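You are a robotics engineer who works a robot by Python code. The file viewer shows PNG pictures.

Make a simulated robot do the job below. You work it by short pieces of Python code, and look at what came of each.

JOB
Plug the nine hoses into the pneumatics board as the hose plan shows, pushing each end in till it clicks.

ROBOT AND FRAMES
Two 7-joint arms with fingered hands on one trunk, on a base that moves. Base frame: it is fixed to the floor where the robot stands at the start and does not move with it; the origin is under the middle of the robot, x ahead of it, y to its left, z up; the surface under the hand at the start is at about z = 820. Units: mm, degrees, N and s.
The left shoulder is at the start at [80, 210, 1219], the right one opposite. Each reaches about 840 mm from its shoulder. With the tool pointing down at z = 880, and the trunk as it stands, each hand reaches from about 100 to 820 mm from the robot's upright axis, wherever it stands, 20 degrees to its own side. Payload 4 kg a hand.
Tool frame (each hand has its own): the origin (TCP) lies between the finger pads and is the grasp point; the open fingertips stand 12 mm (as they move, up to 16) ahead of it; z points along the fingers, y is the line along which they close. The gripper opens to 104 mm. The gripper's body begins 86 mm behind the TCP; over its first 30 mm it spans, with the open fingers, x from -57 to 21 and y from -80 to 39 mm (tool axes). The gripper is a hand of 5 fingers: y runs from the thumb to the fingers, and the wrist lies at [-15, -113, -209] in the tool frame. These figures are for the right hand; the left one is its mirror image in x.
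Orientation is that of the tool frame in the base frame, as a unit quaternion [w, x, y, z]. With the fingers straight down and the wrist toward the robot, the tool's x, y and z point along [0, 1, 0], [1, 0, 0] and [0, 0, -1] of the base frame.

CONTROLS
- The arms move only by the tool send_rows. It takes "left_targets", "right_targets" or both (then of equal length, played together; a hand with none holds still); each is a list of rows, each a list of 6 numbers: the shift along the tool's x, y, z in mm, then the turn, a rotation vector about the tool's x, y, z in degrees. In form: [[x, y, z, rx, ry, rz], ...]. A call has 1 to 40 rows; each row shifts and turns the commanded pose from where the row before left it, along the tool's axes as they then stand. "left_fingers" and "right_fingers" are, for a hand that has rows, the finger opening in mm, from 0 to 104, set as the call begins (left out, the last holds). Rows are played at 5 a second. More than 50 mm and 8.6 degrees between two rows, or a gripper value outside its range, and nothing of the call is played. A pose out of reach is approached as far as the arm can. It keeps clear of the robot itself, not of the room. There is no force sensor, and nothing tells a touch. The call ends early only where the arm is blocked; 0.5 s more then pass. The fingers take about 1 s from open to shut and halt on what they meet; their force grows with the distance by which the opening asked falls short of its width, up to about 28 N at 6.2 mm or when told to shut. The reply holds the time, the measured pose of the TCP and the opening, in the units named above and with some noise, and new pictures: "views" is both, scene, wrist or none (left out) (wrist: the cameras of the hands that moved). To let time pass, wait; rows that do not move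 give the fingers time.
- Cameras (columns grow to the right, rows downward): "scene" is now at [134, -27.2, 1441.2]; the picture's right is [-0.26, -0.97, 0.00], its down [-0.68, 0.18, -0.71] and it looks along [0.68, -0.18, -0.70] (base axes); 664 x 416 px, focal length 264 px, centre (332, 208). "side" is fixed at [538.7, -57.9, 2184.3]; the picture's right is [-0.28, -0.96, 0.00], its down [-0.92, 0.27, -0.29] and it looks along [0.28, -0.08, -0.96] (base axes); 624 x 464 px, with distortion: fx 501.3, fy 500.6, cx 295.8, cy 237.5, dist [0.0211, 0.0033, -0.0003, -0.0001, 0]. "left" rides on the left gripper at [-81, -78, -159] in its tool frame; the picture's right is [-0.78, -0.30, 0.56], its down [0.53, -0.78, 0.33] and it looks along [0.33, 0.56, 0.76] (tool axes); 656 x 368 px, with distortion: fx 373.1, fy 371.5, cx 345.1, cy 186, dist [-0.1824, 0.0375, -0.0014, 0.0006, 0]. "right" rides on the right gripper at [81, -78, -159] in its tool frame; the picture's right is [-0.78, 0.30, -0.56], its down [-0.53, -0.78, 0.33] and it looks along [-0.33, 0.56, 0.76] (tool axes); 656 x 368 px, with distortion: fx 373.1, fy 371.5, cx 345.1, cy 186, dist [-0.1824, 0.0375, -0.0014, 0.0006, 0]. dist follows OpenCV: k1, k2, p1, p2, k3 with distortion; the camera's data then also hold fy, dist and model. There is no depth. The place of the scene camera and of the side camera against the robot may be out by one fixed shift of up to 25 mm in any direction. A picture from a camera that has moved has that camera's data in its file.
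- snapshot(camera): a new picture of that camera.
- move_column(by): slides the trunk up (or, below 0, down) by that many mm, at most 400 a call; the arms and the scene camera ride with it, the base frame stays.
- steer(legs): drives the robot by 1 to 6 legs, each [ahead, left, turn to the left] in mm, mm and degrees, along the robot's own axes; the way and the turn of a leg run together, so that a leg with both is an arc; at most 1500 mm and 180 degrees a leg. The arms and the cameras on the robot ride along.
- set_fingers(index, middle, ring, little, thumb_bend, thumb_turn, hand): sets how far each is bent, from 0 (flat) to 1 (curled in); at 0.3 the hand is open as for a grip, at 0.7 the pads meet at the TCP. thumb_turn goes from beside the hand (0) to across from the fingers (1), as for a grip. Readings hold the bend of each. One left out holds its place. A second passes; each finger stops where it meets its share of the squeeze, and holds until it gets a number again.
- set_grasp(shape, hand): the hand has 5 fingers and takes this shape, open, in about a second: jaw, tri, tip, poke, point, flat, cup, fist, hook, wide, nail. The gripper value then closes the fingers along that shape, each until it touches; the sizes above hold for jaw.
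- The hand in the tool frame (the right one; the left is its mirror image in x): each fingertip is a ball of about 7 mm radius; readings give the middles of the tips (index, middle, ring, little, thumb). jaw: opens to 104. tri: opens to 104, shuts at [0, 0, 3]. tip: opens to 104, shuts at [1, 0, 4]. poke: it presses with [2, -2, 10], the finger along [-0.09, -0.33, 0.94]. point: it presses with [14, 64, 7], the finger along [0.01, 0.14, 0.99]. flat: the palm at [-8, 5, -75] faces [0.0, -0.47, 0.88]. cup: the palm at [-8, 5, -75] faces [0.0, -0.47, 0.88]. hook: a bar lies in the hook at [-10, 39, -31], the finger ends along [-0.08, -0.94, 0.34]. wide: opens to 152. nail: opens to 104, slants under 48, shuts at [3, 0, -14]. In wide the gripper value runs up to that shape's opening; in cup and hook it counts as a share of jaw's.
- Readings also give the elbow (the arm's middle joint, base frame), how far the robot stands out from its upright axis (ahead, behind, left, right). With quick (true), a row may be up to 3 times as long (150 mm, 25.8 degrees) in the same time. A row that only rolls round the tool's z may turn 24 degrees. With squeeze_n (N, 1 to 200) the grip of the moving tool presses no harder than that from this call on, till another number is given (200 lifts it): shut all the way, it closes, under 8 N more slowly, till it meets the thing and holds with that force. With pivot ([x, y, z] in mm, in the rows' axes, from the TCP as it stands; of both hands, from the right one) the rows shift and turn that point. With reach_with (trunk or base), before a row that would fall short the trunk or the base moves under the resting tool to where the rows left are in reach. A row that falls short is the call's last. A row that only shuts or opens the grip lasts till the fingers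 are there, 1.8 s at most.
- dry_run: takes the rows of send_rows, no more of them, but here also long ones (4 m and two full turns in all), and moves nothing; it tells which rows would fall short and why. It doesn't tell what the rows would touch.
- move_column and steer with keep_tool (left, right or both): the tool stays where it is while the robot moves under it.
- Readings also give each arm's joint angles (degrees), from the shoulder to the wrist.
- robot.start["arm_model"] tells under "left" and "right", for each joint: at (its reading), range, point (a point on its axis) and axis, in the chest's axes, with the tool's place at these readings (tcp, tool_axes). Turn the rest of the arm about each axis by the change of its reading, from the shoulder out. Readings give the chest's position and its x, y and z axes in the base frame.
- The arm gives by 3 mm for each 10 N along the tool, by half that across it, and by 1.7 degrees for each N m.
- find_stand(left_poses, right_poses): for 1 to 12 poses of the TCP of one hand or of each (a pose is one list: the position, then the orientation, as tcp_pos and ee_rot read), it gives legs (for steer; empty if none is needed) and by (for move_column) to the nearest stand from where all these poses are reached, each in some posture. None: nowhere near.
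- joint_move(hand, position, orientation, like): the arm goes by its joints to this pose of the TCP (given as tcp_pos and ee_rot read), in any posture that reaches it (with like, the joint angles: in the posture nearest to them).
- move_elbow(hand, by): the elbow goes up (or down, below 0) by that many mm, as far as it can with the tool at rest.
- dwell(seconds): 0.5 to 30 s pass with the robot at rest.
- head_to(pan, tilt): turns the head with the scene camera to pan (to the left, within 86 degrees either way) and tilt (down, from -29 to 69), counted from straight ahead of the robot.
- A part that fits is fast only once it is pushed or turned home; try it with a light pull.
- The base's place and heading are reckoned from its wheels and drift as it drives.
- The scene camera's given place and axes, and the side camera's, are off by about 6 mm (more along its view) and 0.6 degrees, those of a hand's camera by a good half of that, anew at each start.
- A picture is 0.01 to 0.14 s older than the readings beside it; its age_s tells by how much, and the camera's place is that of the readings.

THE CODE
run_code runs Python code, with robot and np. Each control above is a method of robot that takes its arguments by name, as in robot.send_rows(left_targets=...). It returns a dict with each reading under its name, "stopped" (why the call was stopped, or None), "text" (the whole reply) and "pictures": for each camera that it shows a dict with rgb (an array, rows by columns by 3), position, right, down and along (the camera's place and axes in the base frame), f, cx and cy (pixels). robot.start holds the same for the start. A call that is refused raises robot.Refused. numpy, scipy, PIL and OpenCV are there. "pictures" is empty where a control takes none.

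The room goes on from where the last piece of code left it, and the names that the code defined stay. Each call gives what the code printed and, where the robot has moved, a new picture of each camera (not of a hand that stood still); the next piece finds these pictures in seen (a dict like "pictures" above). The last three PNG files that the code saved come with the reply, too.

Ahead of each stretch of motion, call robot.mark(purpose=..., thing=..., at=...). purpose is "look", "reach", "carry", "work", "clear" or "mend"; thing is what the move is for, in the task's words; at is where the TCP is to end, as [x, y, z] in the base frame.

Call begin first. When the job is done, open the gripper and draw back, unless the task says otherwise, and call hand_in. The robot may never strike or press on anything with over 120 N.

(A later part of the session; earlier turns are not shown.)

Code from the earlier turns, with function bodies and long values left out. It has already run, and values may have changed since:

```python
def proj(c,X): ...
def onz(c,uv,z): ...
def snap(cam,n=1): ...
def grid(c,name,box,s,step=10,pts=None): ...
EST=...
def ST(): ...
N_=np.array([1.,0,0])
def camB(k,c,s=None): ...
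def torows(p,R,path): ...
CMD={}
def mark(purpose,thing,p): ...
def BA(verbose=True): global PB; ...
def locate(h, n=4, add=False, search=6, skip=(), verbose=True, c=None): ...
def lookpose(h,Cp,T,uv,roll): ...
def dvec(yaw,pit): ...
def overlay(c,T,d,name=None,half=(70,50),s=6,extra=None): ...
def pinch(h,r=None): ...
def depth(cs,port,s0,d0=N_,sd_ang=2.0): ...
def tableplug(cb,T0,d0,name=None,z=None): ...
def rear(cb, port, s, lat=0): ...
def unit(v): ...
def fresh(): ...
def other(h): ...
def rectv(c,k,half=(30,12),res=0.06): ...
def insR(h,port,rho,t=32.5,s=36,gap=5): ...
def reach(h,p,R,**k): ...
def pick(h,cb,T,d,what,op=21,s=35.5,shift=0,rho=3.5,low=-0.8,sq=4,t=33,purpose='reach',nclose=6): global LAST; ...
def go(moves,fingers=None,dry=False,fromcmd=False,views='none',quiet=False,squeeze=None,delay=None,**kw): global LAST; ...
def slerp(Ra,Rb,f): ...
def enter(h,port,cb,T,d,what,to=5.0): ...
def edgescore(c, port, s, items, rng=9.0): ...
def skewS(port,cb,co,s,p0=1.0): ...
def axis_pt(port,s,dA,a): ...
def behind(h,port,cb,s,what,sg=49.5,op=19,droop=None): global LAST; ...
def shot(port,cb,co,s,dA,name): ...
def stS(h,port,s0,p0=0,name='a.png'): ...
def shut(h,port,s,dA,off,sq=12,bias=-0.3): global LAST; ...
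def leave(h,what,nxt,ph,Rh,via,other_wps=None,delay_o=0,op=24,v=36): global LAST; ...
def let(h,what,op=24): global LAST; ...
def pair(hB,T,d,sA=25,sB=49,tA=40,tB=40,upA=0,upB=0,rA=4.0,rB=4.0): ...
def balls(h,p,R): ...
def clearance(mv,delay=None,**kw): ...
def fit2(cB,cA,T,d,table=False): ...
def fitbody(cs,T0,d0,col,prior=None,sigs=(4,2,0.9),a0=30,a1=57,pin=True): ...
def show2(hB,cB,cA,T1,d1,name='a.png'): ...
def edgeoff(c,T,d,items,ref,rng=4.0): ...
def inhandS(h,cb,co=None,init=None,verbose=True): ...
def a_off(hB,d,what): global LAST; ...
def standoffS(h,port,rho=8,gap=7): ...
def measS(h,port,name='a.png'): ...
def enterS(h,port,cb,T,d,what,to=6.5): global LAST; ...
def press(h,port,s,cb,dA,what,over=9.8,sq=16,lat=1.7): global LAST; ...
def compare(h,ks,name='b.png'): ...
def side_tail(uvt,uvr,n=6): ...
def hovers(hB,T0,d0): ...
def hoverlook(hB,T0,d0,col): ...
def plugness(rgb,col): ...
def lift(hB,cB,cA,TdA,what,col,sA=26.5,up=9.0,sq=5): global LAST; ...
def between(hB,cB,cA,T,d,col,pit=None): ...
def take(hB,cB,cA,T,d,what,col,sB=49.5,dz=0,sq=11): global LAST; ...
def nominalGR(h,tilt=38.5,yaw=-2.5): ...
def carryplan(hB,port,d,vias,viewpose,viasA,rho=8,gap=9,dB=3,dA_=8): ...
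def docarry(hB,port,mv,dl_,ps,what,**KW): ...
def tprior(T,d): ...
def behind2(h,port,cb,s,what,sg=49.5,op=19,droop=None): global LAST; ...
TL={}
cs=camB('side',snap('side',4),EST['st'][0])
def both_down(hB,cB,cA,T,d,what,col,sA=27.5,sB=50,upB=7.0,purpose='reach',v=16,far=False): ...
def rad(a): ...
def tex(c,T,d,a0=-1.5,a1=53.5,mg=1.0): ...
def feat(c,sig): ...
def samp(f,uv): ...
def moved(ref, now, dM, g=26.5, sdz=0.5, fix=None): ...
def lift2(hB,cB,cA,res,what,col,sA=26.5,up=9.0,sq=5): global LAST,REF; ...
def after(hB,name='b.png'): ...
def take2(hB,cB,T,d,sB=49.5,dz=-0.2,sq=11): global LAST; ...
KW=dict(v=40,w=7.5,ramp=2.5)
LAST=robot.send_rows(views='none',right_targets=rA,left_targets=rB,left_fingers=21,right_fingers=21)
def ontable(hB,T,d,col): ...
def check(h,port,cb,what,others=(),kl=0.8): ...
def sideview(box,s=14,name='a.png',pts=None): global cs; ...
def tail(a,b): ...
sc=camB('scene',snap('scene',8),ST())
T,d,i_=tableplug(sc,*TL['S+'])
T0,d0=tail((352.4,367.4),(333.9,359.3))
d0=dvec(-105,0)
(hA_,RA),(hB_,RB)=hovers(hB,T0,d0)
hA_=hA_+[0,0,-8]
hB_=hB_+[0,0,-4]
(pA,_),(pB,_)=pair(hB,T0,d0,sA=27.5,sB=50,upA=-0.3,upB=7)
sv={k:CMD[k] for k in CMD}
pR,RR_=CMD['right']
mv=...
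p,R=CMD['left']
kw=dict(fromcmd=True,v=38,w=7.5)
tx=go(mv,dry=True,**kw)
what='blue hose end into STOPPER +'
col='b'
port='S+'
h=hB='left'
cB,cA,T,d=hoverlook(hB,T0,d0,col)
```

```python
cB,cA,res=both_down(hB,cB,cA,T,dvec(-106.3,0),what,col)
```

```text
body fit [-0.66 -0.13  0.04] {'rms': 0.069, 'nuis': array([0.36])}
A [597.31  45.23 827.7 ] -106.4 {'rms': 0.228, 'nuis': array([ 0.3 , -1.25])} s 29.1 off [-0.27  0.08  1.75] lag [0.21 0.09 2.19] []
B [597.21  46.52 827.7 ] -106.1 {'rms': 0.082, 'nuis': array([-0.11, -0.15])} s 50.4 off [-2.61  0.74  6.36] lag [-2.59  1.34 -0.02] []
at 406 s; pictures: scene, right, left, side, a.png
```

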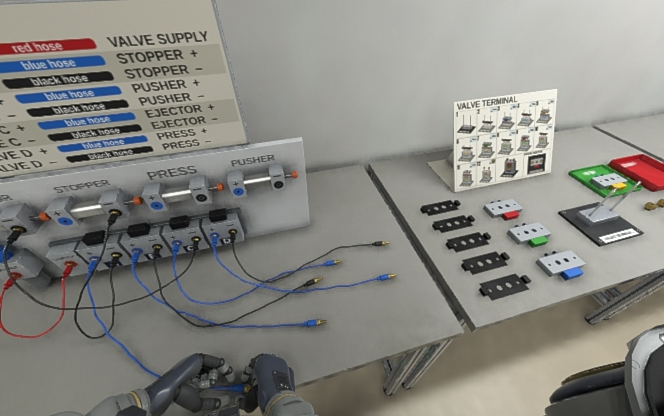

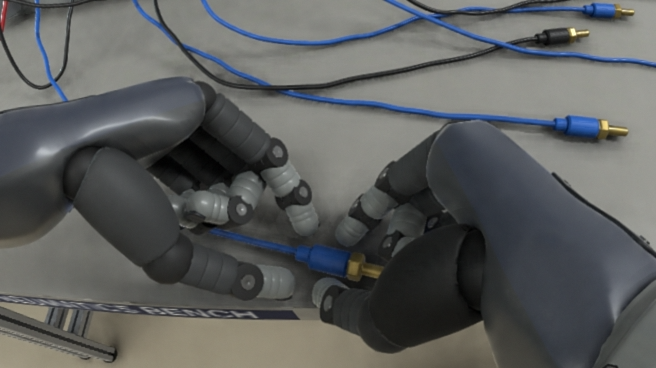

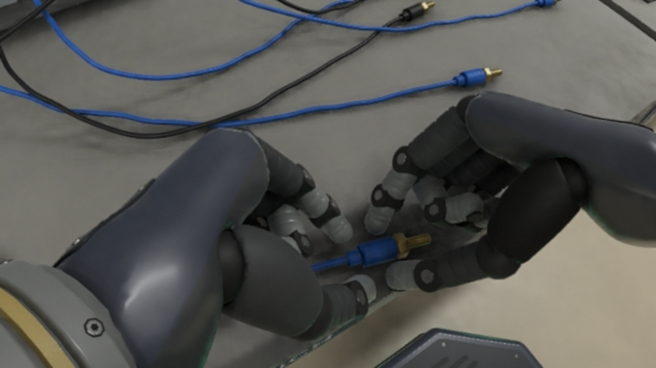

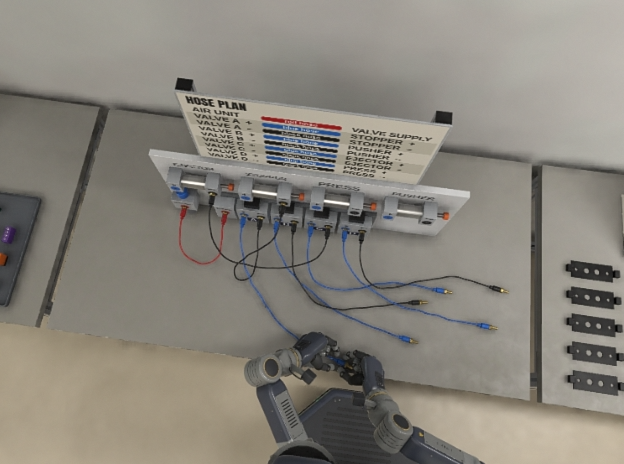

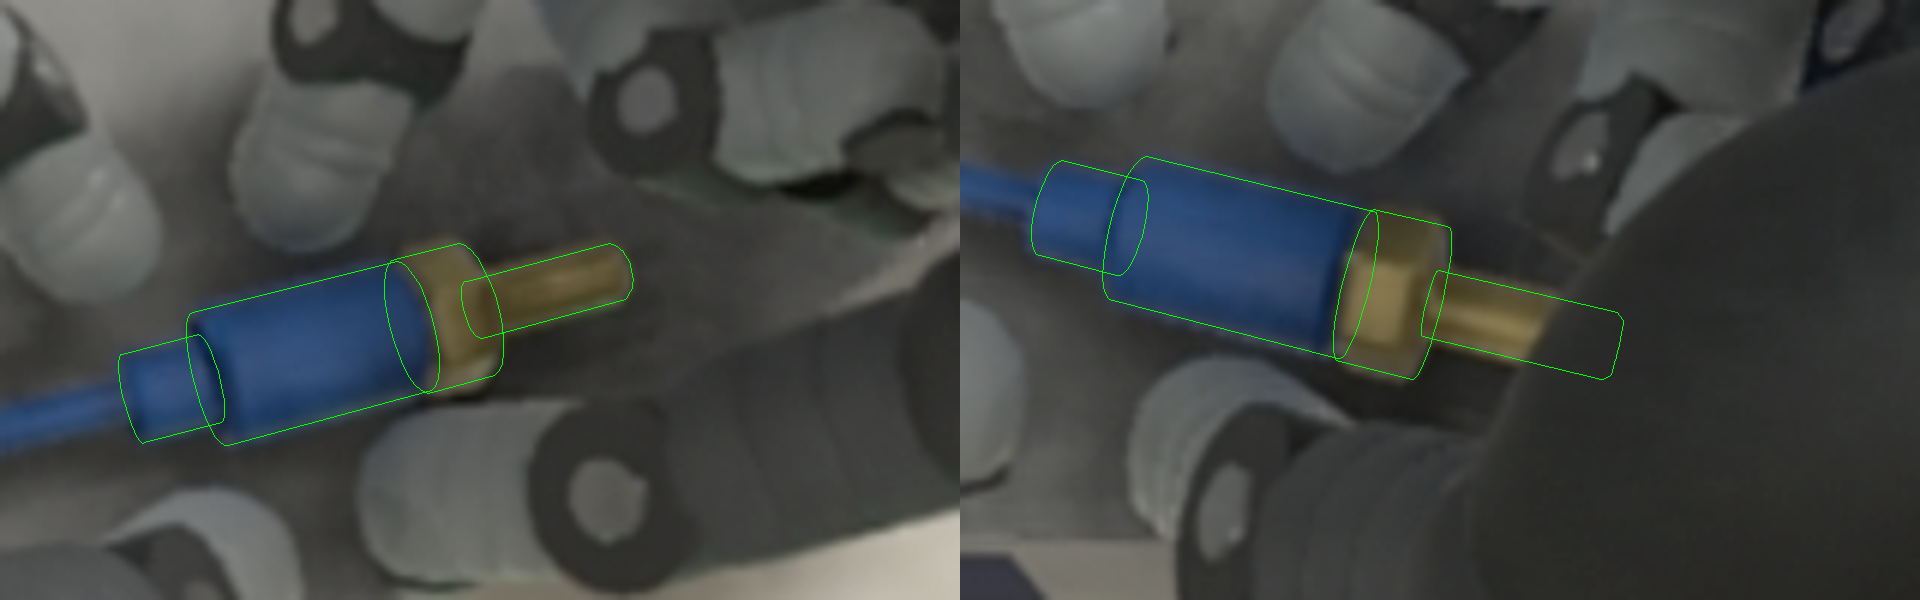

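```python
cB,cA,T,d=lift2(hB,cB,cA,res,what,col,sA=27.8,up=9.4)
def second(hB,cB,cA):
    hA=other(hB); MA=cA['p']+cA['R']@pinch(hA)[0]; dM=np.r_[(MA-REF['C0'])[:2],(MA-REF['M0'])[2]]; MB=cB['p']+cB['R']@pinch(hB)[0]
    out,x,cost=moved(REF['ref'][:1],[cB],dM,sdz=0.05); print('B only',x,round(cost),out[0][0]-49.5*out[0][1]-MB)
second(hB,cB,cA)
```

```text
A gap 24.4 t 407.9
pinch travel [-2.19  1.01 10.82] plug motion [-1.99  1.25  9.79  0.78  0.95  0.96  1.02] cost 4958
B to go [-0.03 -0.51  2.84] B gap 36.8 lagB [-2.51  1.55  0.18]
B only [-2.51  1.83 10.82  0.94  1.34  0.95] 2610 [-0.6   0.09  3.72]
at 408 s; pictures: scene, right, side, b.png
```

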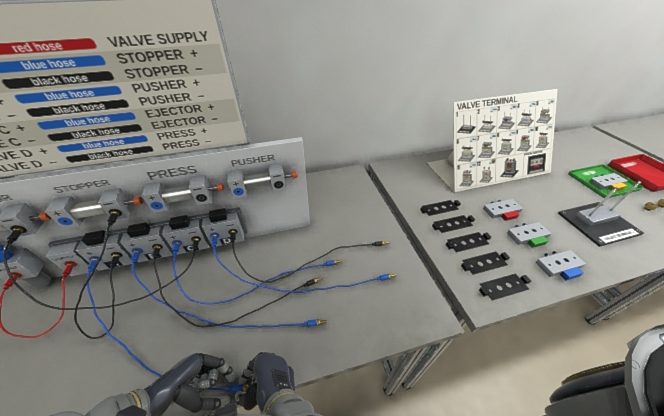

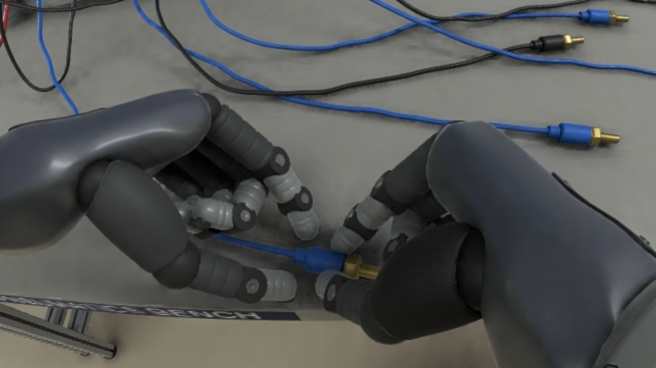

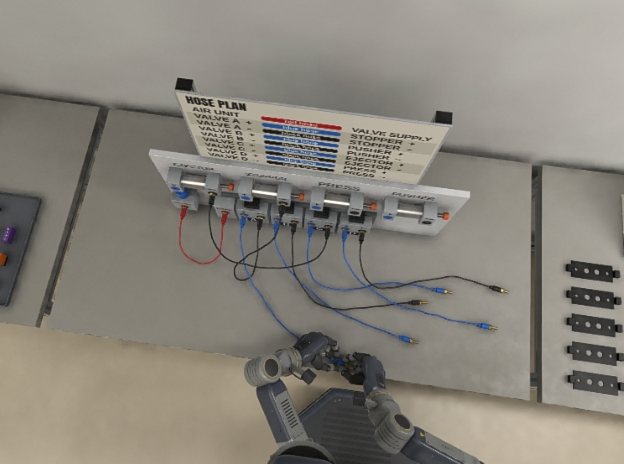

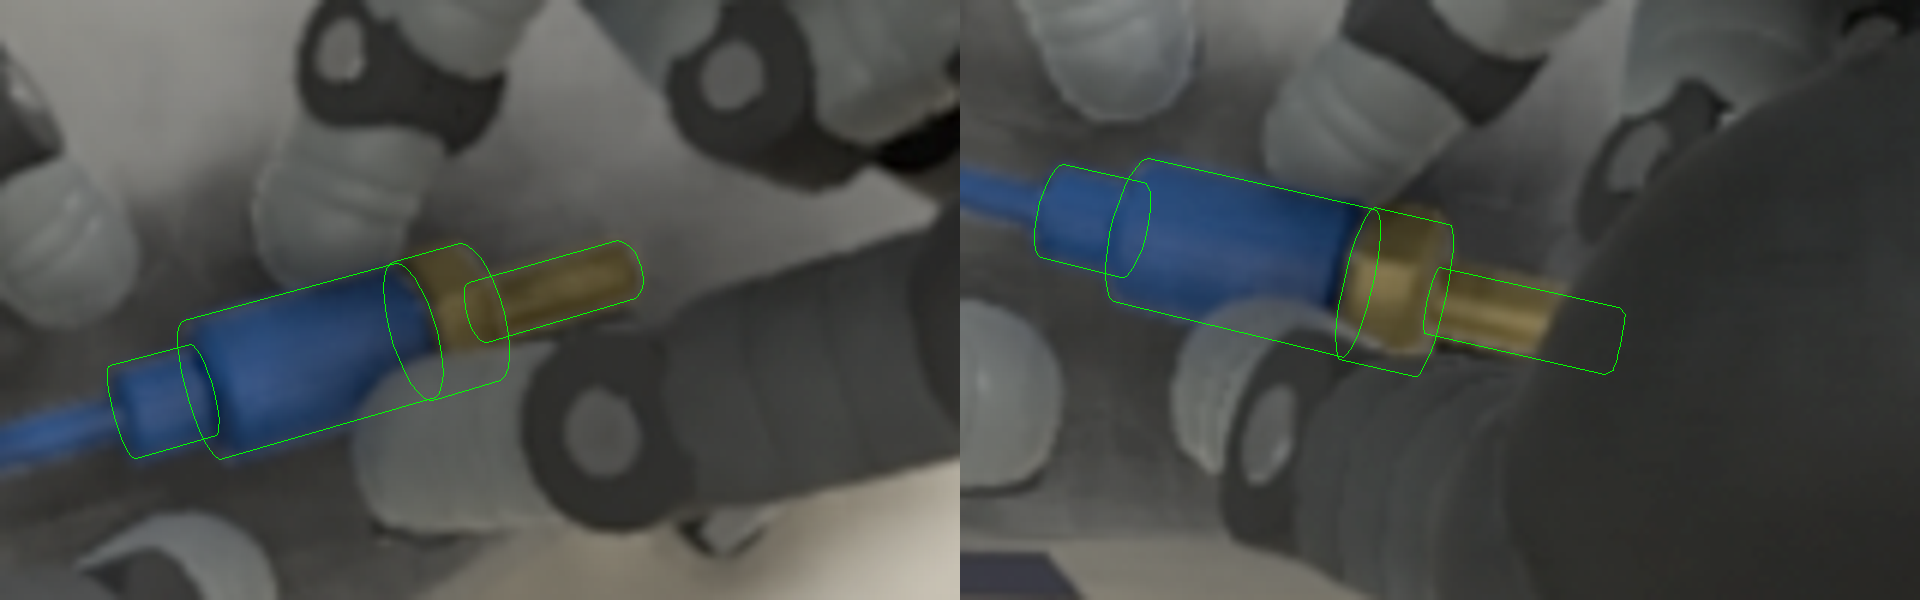

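```python
cB,cA,T,d=take2(hB,cB,T,d,sB=49.8,dz=-1.1)
view=lookpose('right',PB[port]+(-220,-320,125),PB[port]-25*N_,(190,130),10)
mv,dl_,ps=carryplan(hB,port,d,[((665,175,915),0.2),((745,290,1005),0.6),((810,360,1040),0.95)],view,[((680,20,950),0.3),((785,65,1045),0.8)],rho=8,dB=2,dA_=5)
clearance(mv,dl_,**KW); print(go(mv,fromcmd=True,delay=dl_,dry=True,**KW)[:200])
for hh in mv: print(hh,[reach(hh,*w) for w in mv[hh]])
```

```text
B move [ 0.05 -0.22  1.73]
[-2.6, 9.0, 3.9] [0.1, -8.9, 3.1] 409.2
pinch travel [-1.94  0.2  11.39] plug motion [-1.5   0.79  8.73 -1.52  0.95  0.9   0.93] cost 7165
B to go [-0.23  0.08 -1.66] B gap 18.1 lagB [-1.58  1.43  0.46]
rows 22 hand gap [4, 4, 4, 9, 24, 50, 77, 100, 124, 150, 172, 186, 193, 199, 198, 193, 188, 183, 170, 160, 156, 156, 157] 
  board gap [272, 272, 272, 271, 267, 261, 248, 235, 223, 212, 203, 194, 171, 140, 109, 77, 50, 32, 23, 23, 23, 23, 23]
every row is in reach
left fingertips at the last pose, as now bent (base frame): [[977.0, -31.0, 1035.0], [935.0, -22.0, 1072.0], [918.0, -19.0, 1069.0], [905.0, -15.0, 1067.0], [968.0, -46.0, 1037.0
left [17, 15, 19, 20, 27, 30, 31]
right [33, 25, 40, 67]
at 409 s; pictures: scene, left, side, a.png
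```

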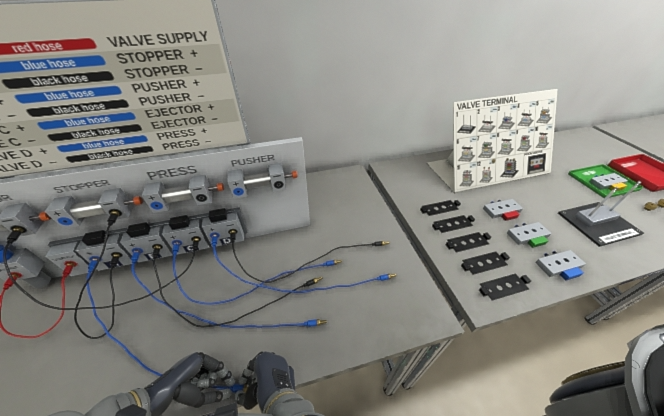

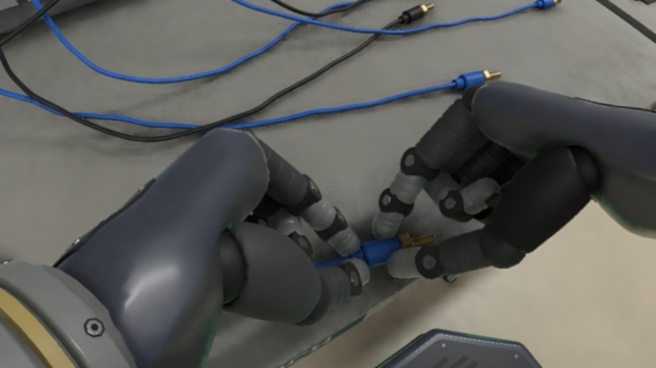

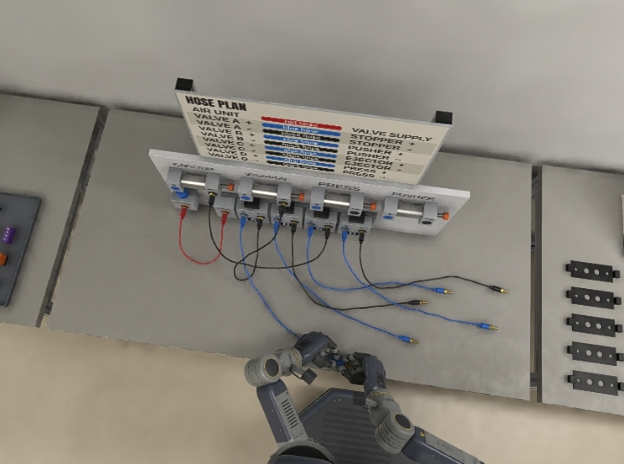

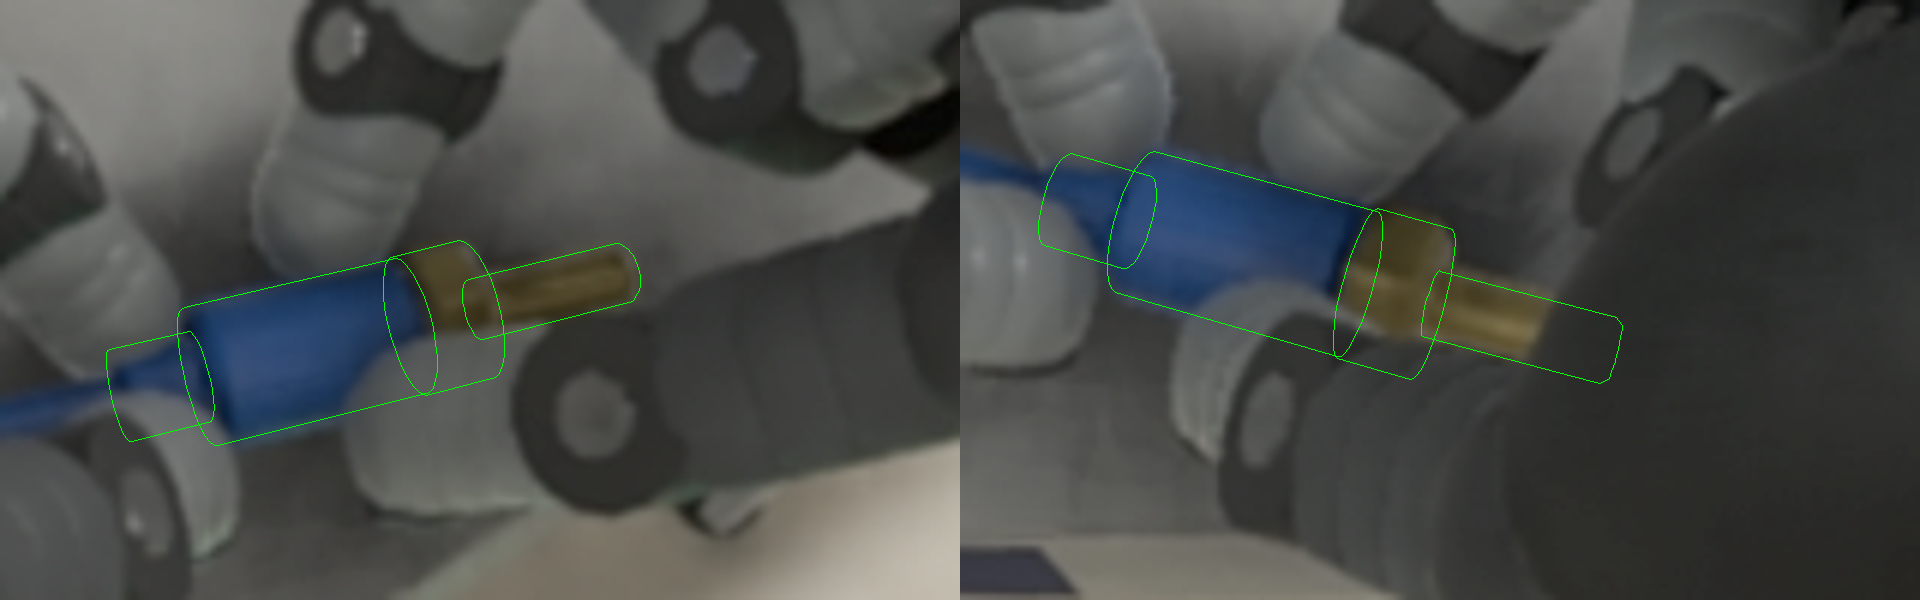

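```python
cb,T,d=docarry(hB,port,mv,dl_,ps,what,**KW)
```

```text
inhand tip [-38.42  -2.49  36.27] tilt 40.4 yaw -1.5 s 49.9 e 0.11 y -1.14 w 17.9 [0.0] [39.1] {'rms': 0.06, 'nuis': array([-0.4 , -0.03])}
  inhand tip [-39.14  -2.77  35.94] tilt 37.0 yaw -3.0 s 50.3 e 2.36 y -0.1 w 17.9 [0.0, -0.2, -0.1, 0.1, 0.3] [39.3, 16.6, 1.5] {'rms': 0.074, 'nuis': array([-0.24, -0.24])}
stereo [-7.8   2.06 -1.17] [-0.5  1.6] ['E+', 'E-', 'S+', 'A-', 'SUP'] t 415.6
at 416 s; pictures: scene, right, left, side, a.png
```

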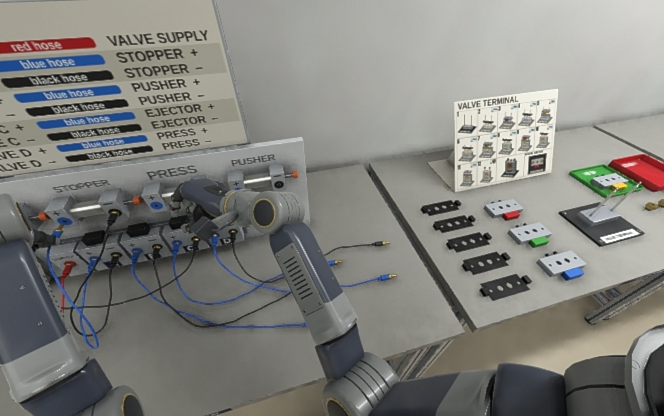

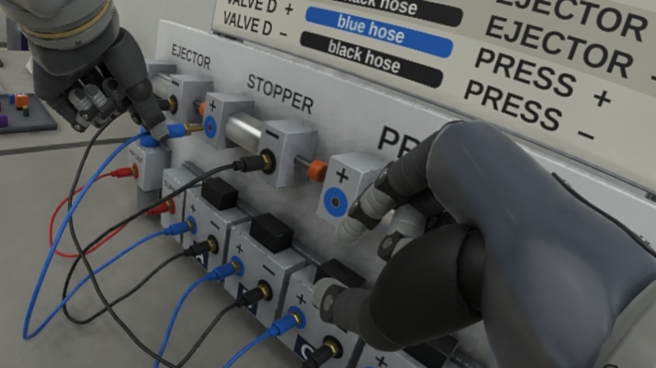

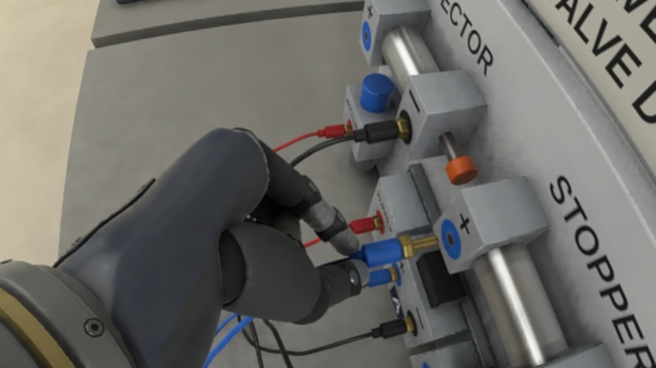

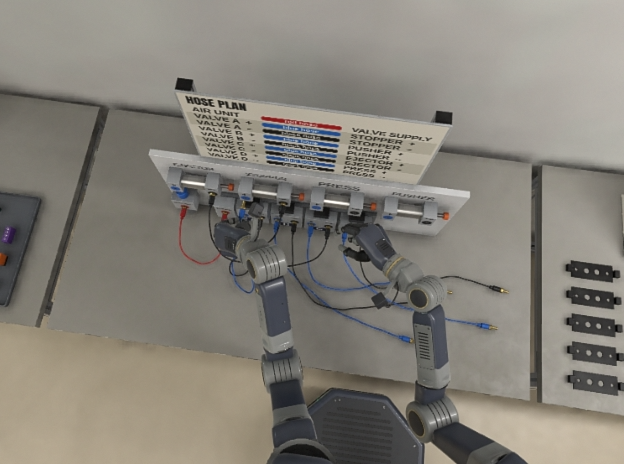

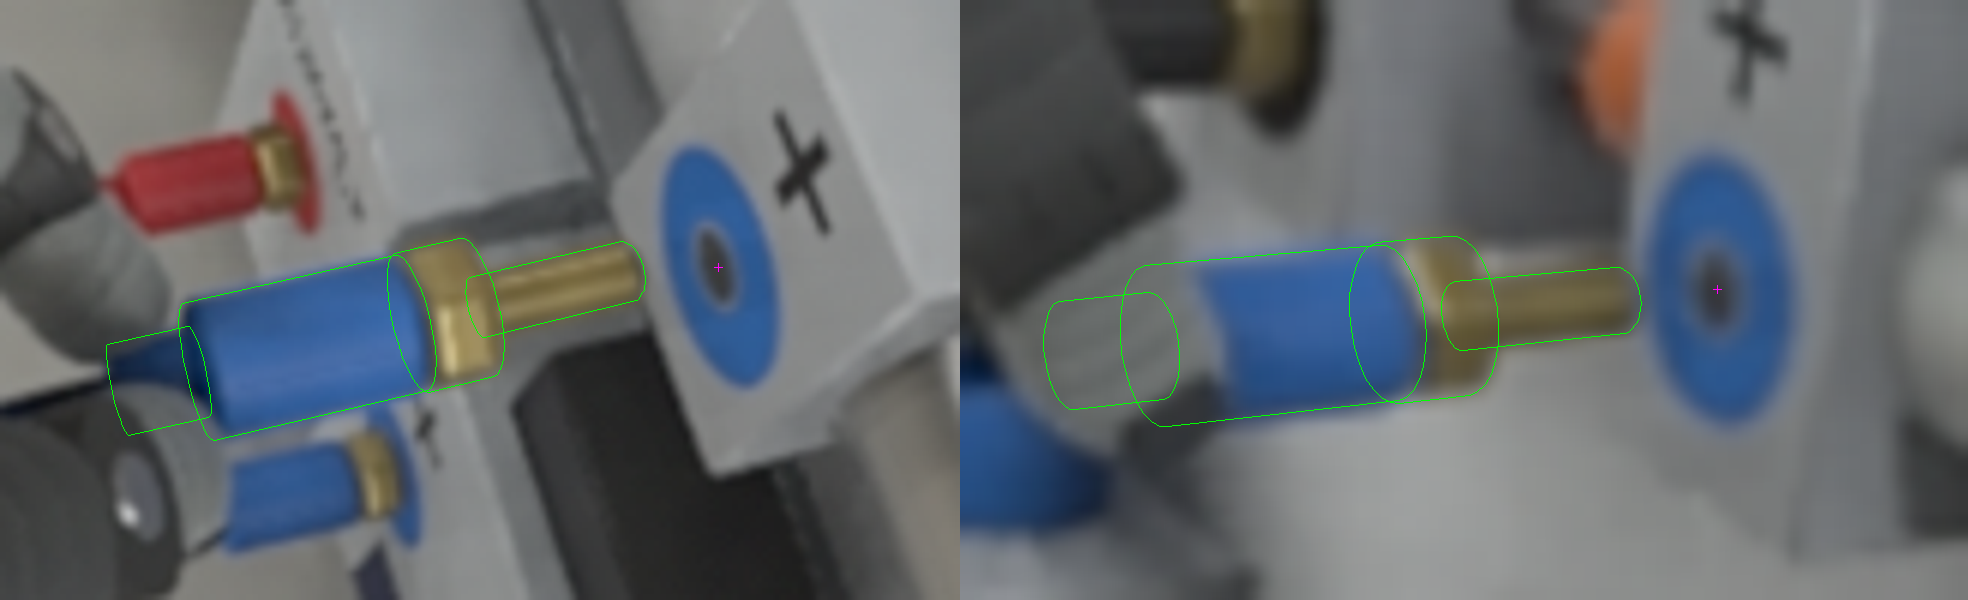

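```python
s,cb,dA=enterS(h,port,cb,T,d,what)
```

```text
inhand tip [-38.99  -2.76  35.84] tilt 37.4 yaw -2.9 s 50.1 e 2.03 y -0.15 w 17.9 [-0.0, -0.1, -0.1, -0.1, 0.6] [36.9, 17.0, 0.8] {'rms': 0.091, 'nuis': array([-0.09, -0.41])}
stereo [-4.32 -0.37 -0.13] [ 0.  -0.2] ['E+', 'E-', 'S+', 'A-', 'SUP'] t 416.4
depth 4.14 relief l (1.25, 6.1) lag [-1.71 -0.22  0.97] rot [0.02 0.36 0.08] pinch [-45.84   0.55   2.84] idx [-1.1, 8.9, 4.6] th [1.2, -8.6, 2.8] t 417.7
skewS [-0.2  0.1] [(np.float64(0.15), 45.4), (np.float64(-0.0), 14.8)]
  grip s 50.0 off axis [0.37 2.91] gap 17.7
at 418 s; pictures: scene, left, side, b.png, a.png
```

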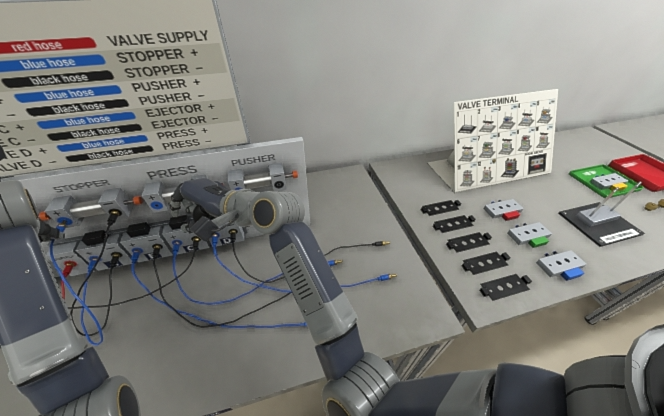

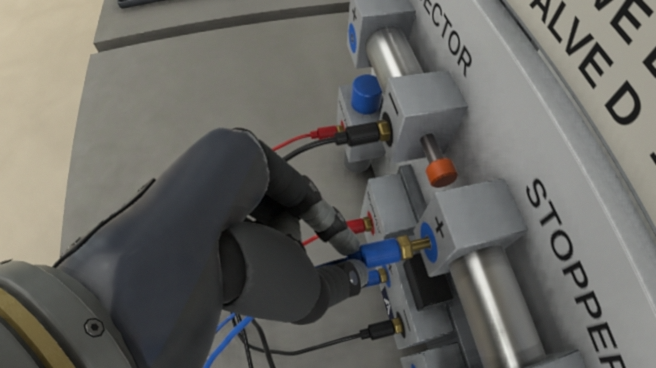

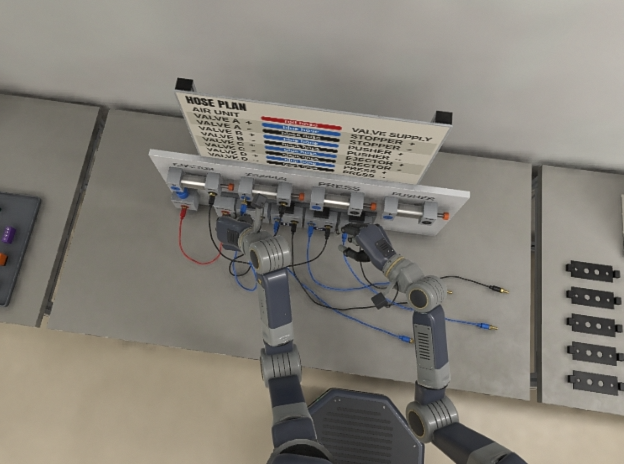

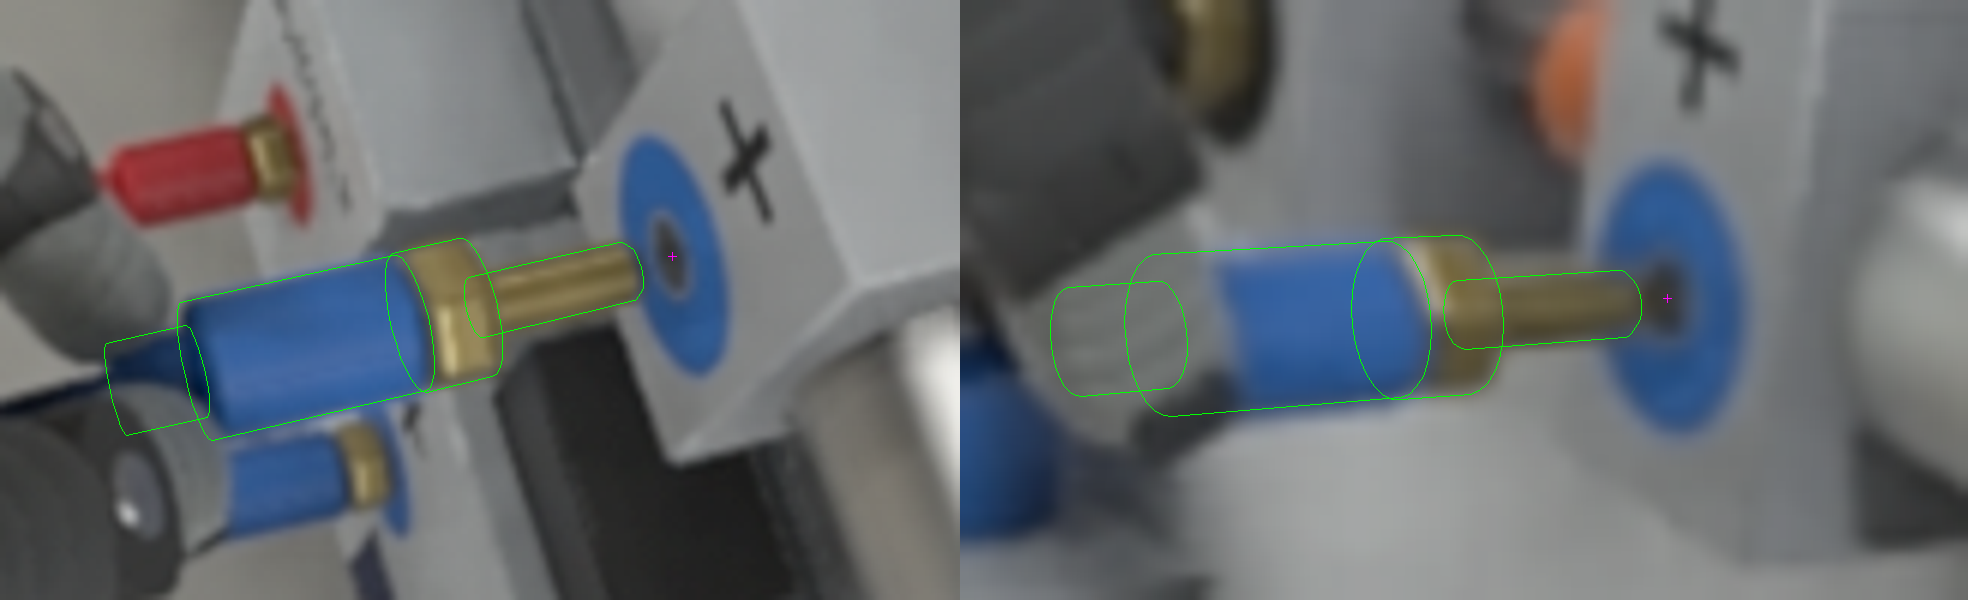

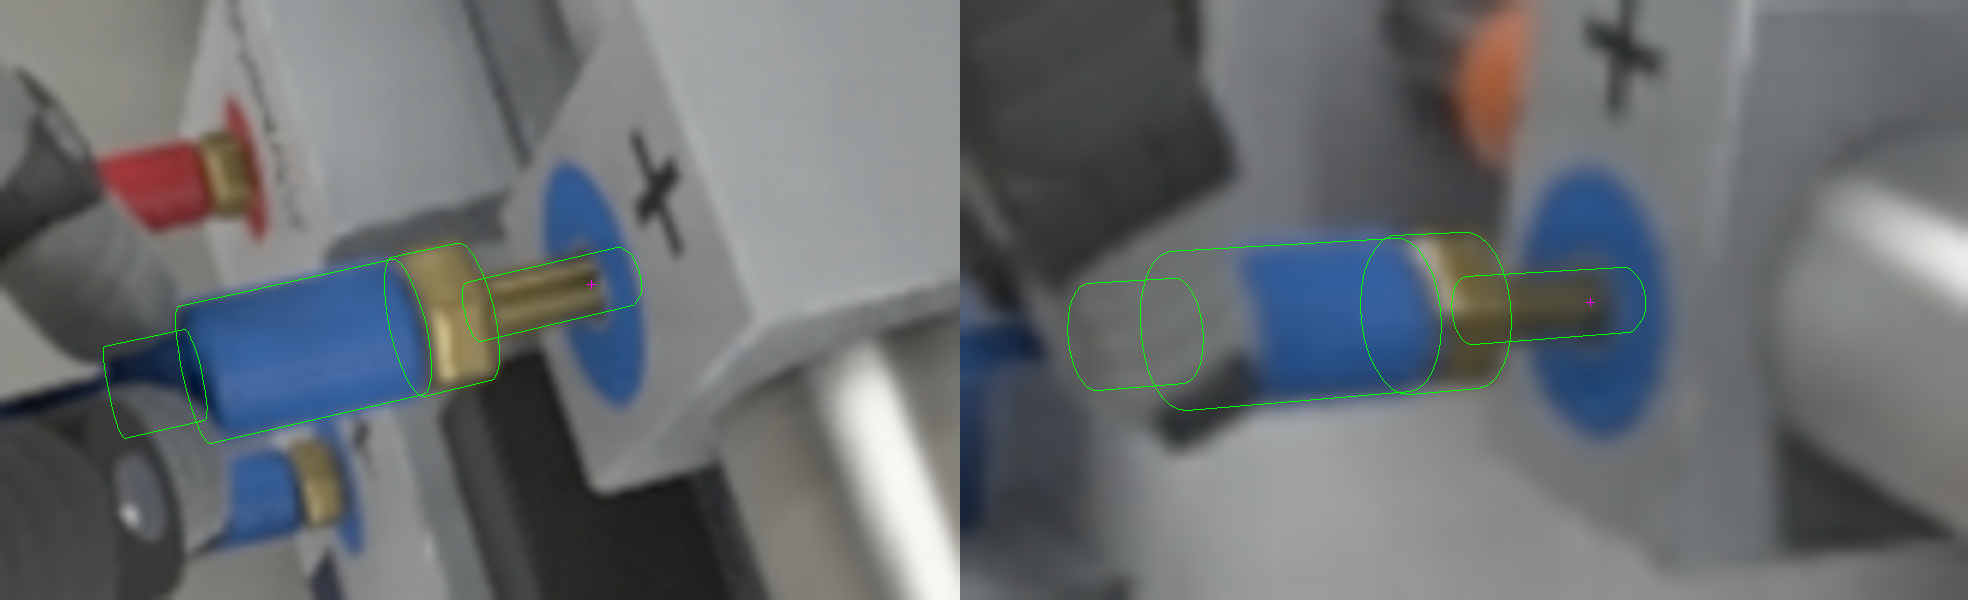

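```python
def press(h,port,s,cb,dA,what,over=9.8,sq=16,lat=1.7,up=0.4):
    global LAST
    sg=1 if h=='right' else -1; p,R=CMD[h]; M=cb['p']+cb['R']@pinch(h)[0]; g=s-(M-PB[port])[0]; L=g-0.6*s; lag=(cb['p']-p)[0]
    dl,dz=dA[1]*L,dA[2]*L; tot=15.5-s+max(g-47,0)+over+min(lag+0.4,0); mark('work','push '+what,cb['p']+[15.5-s+2,dl,dz])
    n=int(np.ceil((tot-2)/3.0)); path=[(p+[2,dl,dz],R)]
    for k in range(1,n+1): f=k/n; path.append((p+[2+(tot-2)*f,dl+lat*sg*np.interp(f,[0,0.2,0.75,1],[0,0.06,0.78,1]),dz+up*f],R))
    LAST=robot.send_rows(views='none',squeeze_n=sq,**{h+'_targets':torows(p,R,path)}); CMD[h]=path[-1]
    s,cb,dA=stS(h,port,14.8); print('  rear',rear(cb,port,s+0.3)); return s,cb,dA
s,cb,dA=press(h,port,s,cb,dA,what,lat=4.6,up=-0.3,sq=14)
```

```text
depth 6.37 relief l (-0.0, 7.4) lag [-3.68  2.85  5.2 ] rot [0.21 0.09 0.38] pinch [-25.29   1.72   7.61] idx [-3.2, 8.4, 3.8] th [2.2, -2.6, 1.6] t 419.9
skewS [1.8 7.7] [(np.float64(-2.9), 2.4), (np.float64(-5.9), 13.4)]
  grip s 31.7 off axis [ 2.58 11.33] gap 12.4
  rear [4.6, 10.3]
at 420 s; pictures: scene, left, side, a.png
```

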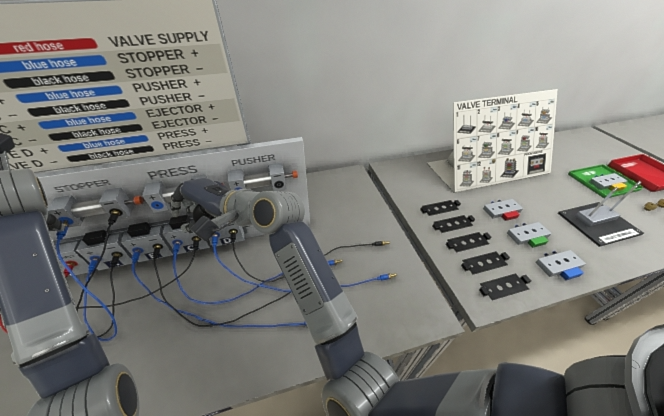

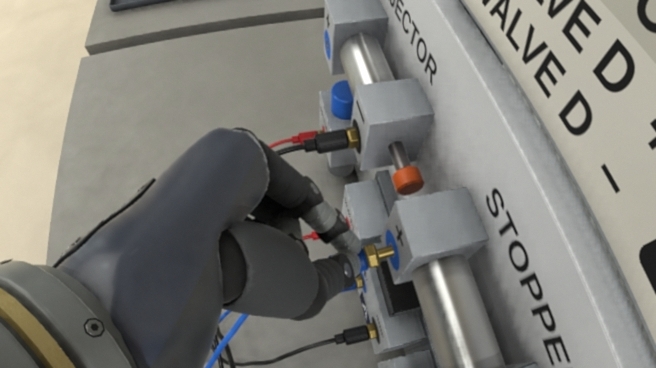

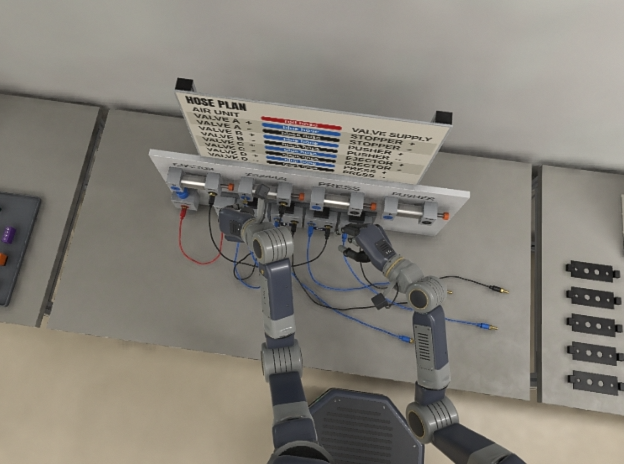

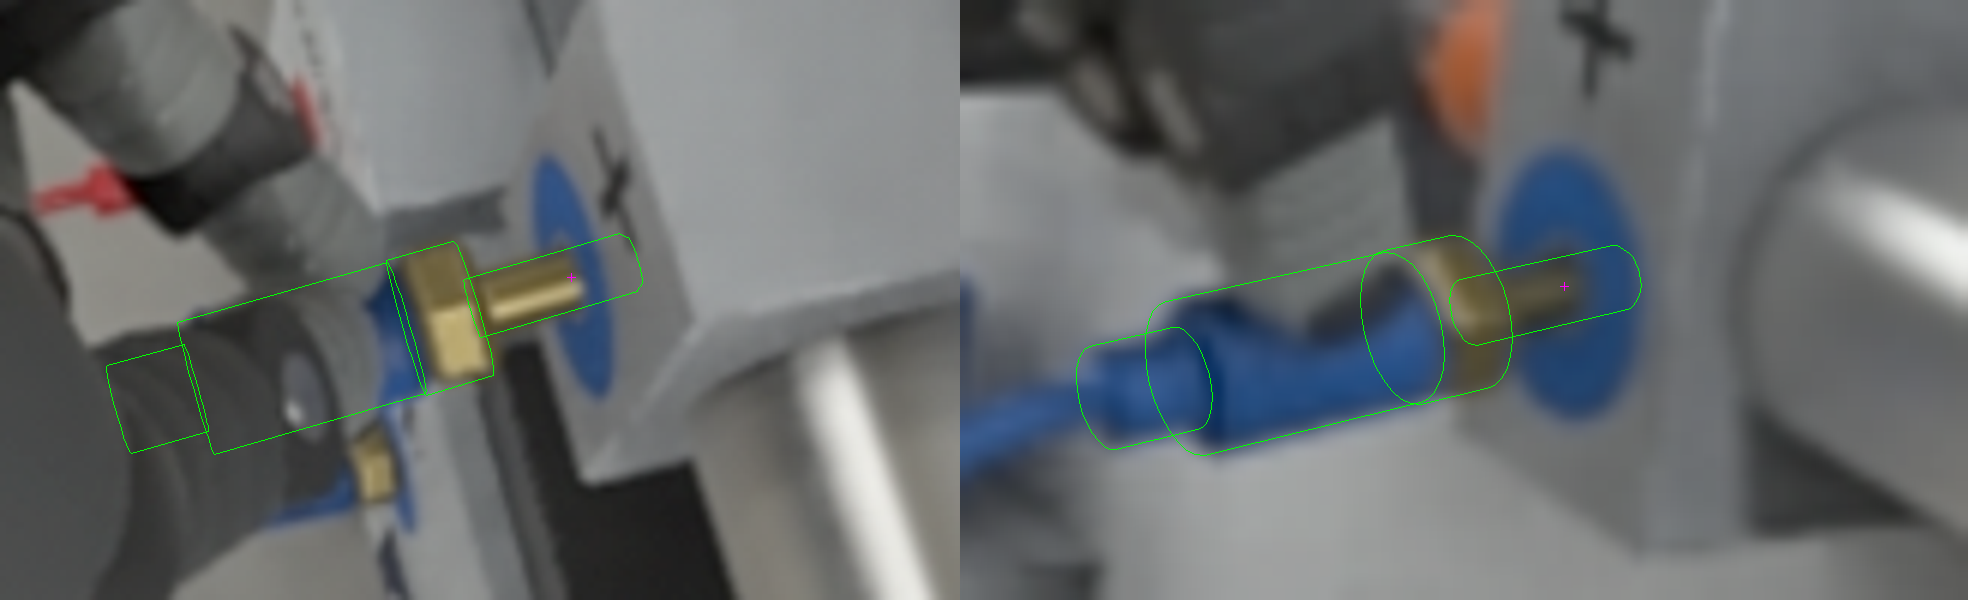

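```python
def behind3(h,port,cb,s,what,sg=49.5,op=19,droop=0.08,dl=0):
    global LAST
    tgt=PB[port]+[s-sg,dl,-droop*(sg-s)]; m_open=np.array([-0.2*(1 if h=='right' else -1),-0.5,3.4])
    p,R=CMD[h]; p2=tgt-R@m_open; lag=cb['p']-p; p1=p+lag*[0.9,0.6,0.6]
    mark('mend','take '+what+' behind its shoulder',p2)
    path=[(p+lag*[0.6,0.4,0.4],R),(p1,R),(p1+(p2-p1)*[0.2,0.2,0.1],R),(p1+(p2-p1)*[0.55,0.6,0.45],R),(p1+(p2-p1)*[0.87,0.9,0.8],R),(p2,R)]
    LAST=robot.send_rows(views='none',**{h+'_targets':torows(p,R,path),h+'_fingers':op}); CMD[h]=(p2,R)
    cb=locate(h,n=6,verbose=False); s,_,_=depth([cb],port,s,sd_ang=2); co=locate(other(h),n=8,verbose=False)
    dA=skewS(port,cb,co,s,np.degrees(droop)); shot(port,cb,co,s,dA,'b.png')
    M=cb['p']+cb['R']@pinch(h)[0]; off=axis_pt(port,s,dA,sg)-M; print('depth',round(s,1),'pinch',M-PB[port],'off',off,'lag',cb['p']-p2)
    return s,cb,dA,off
s,cb,dA,off=behind3(h,port,cb,6.8,what,droop=0.085,dl=-0.5)
```

```text
skewS [0.9 5.1] [(np.float64(-1.75), 55.2), (np.float64(-3.8), 10.5)]
depth 6.4 pinch [-41.9   -0.15  -2.55] off [-1.02 -0.59 -1.47] lag [1.04 0.06 1.16]
at 421 s; pictures: scene, left, side, b.png
```

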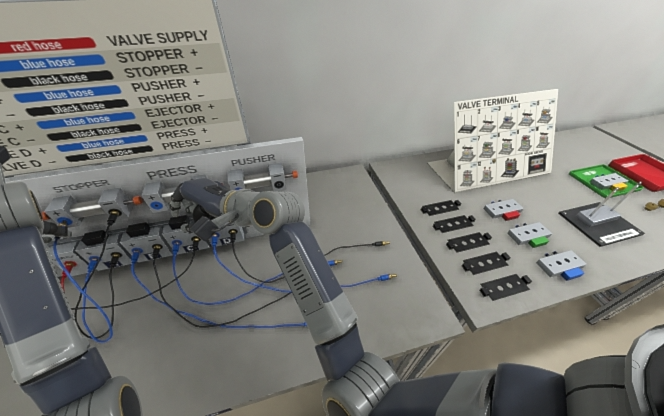

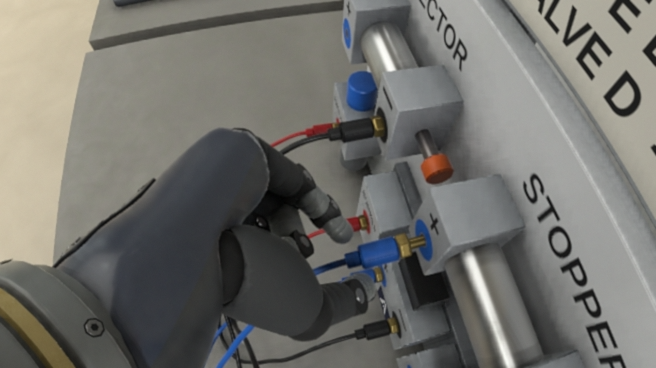

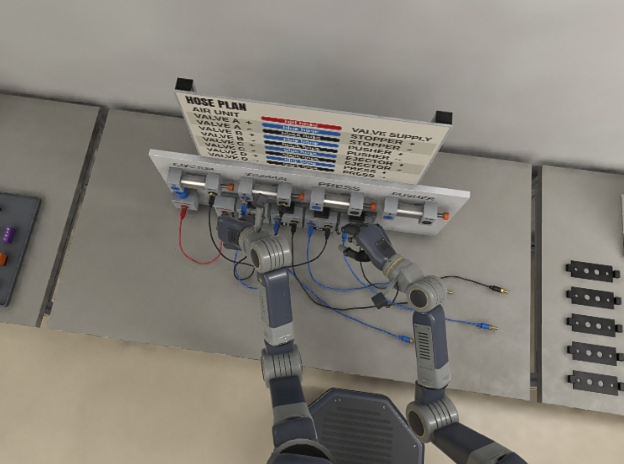

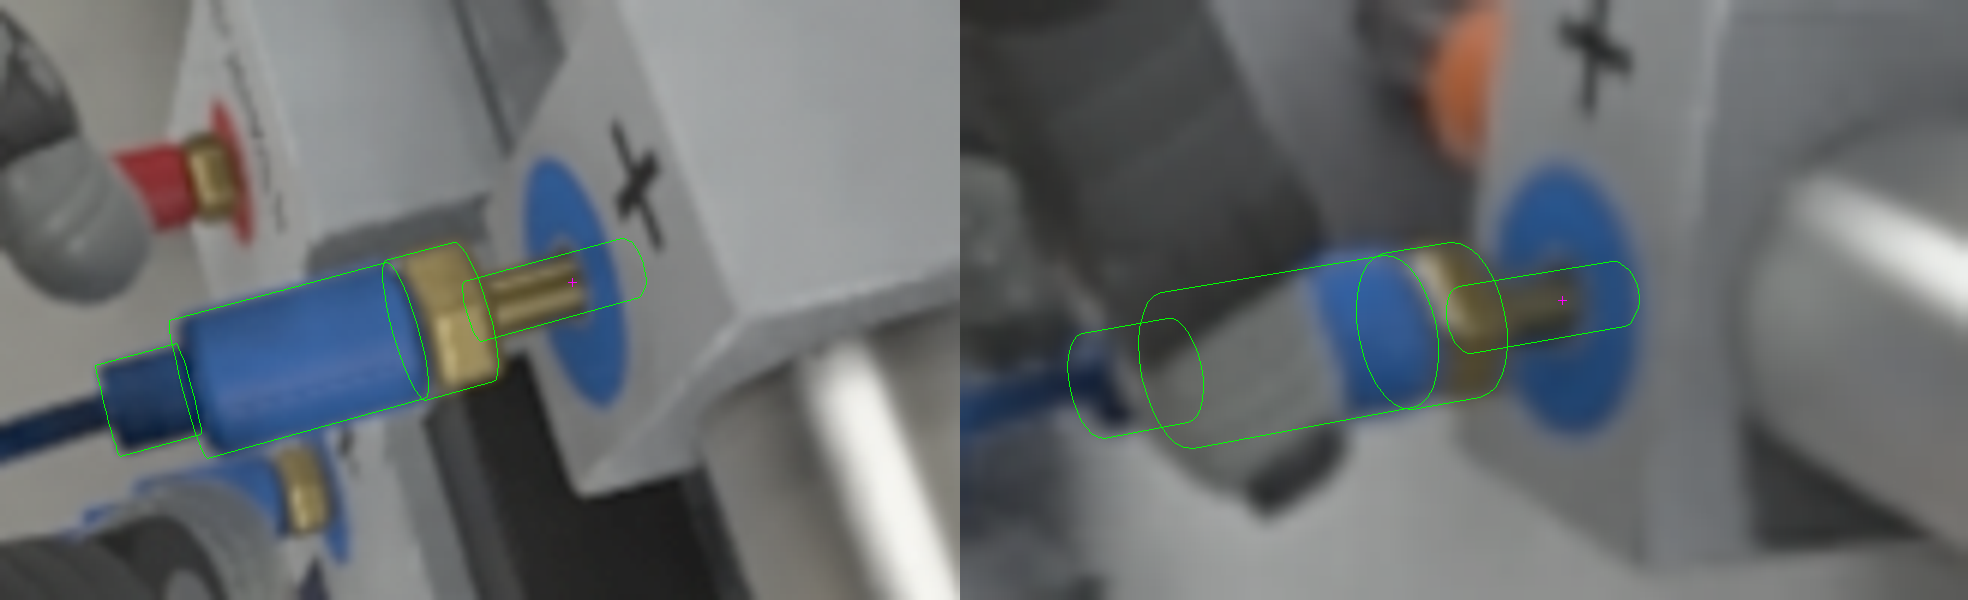

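```python
s,cb,dA=shut(h,port,s,dA,off*[1.3,1,1],bias=0.3)
```

```text
depth 6.35 relief l (0.05, 8.2) lag [ 0.8   0.38 -0.11] rot [-0.03  0.24  0.04] pinch [-42.66   0.08  -4.43] idx [-2.1, 9.1, 3.9] th [0.2, -8.4, 2.6] t 422.7
skewS [0.  3.6] [(np.float64(-0.8), 50.9), (np.float64(-2.55), 13.8)]
  grip s 49.0 off axis [ 0.1  -1.57] gap 17.7
at 423 s; pictures: scene, left, side, a.png
```

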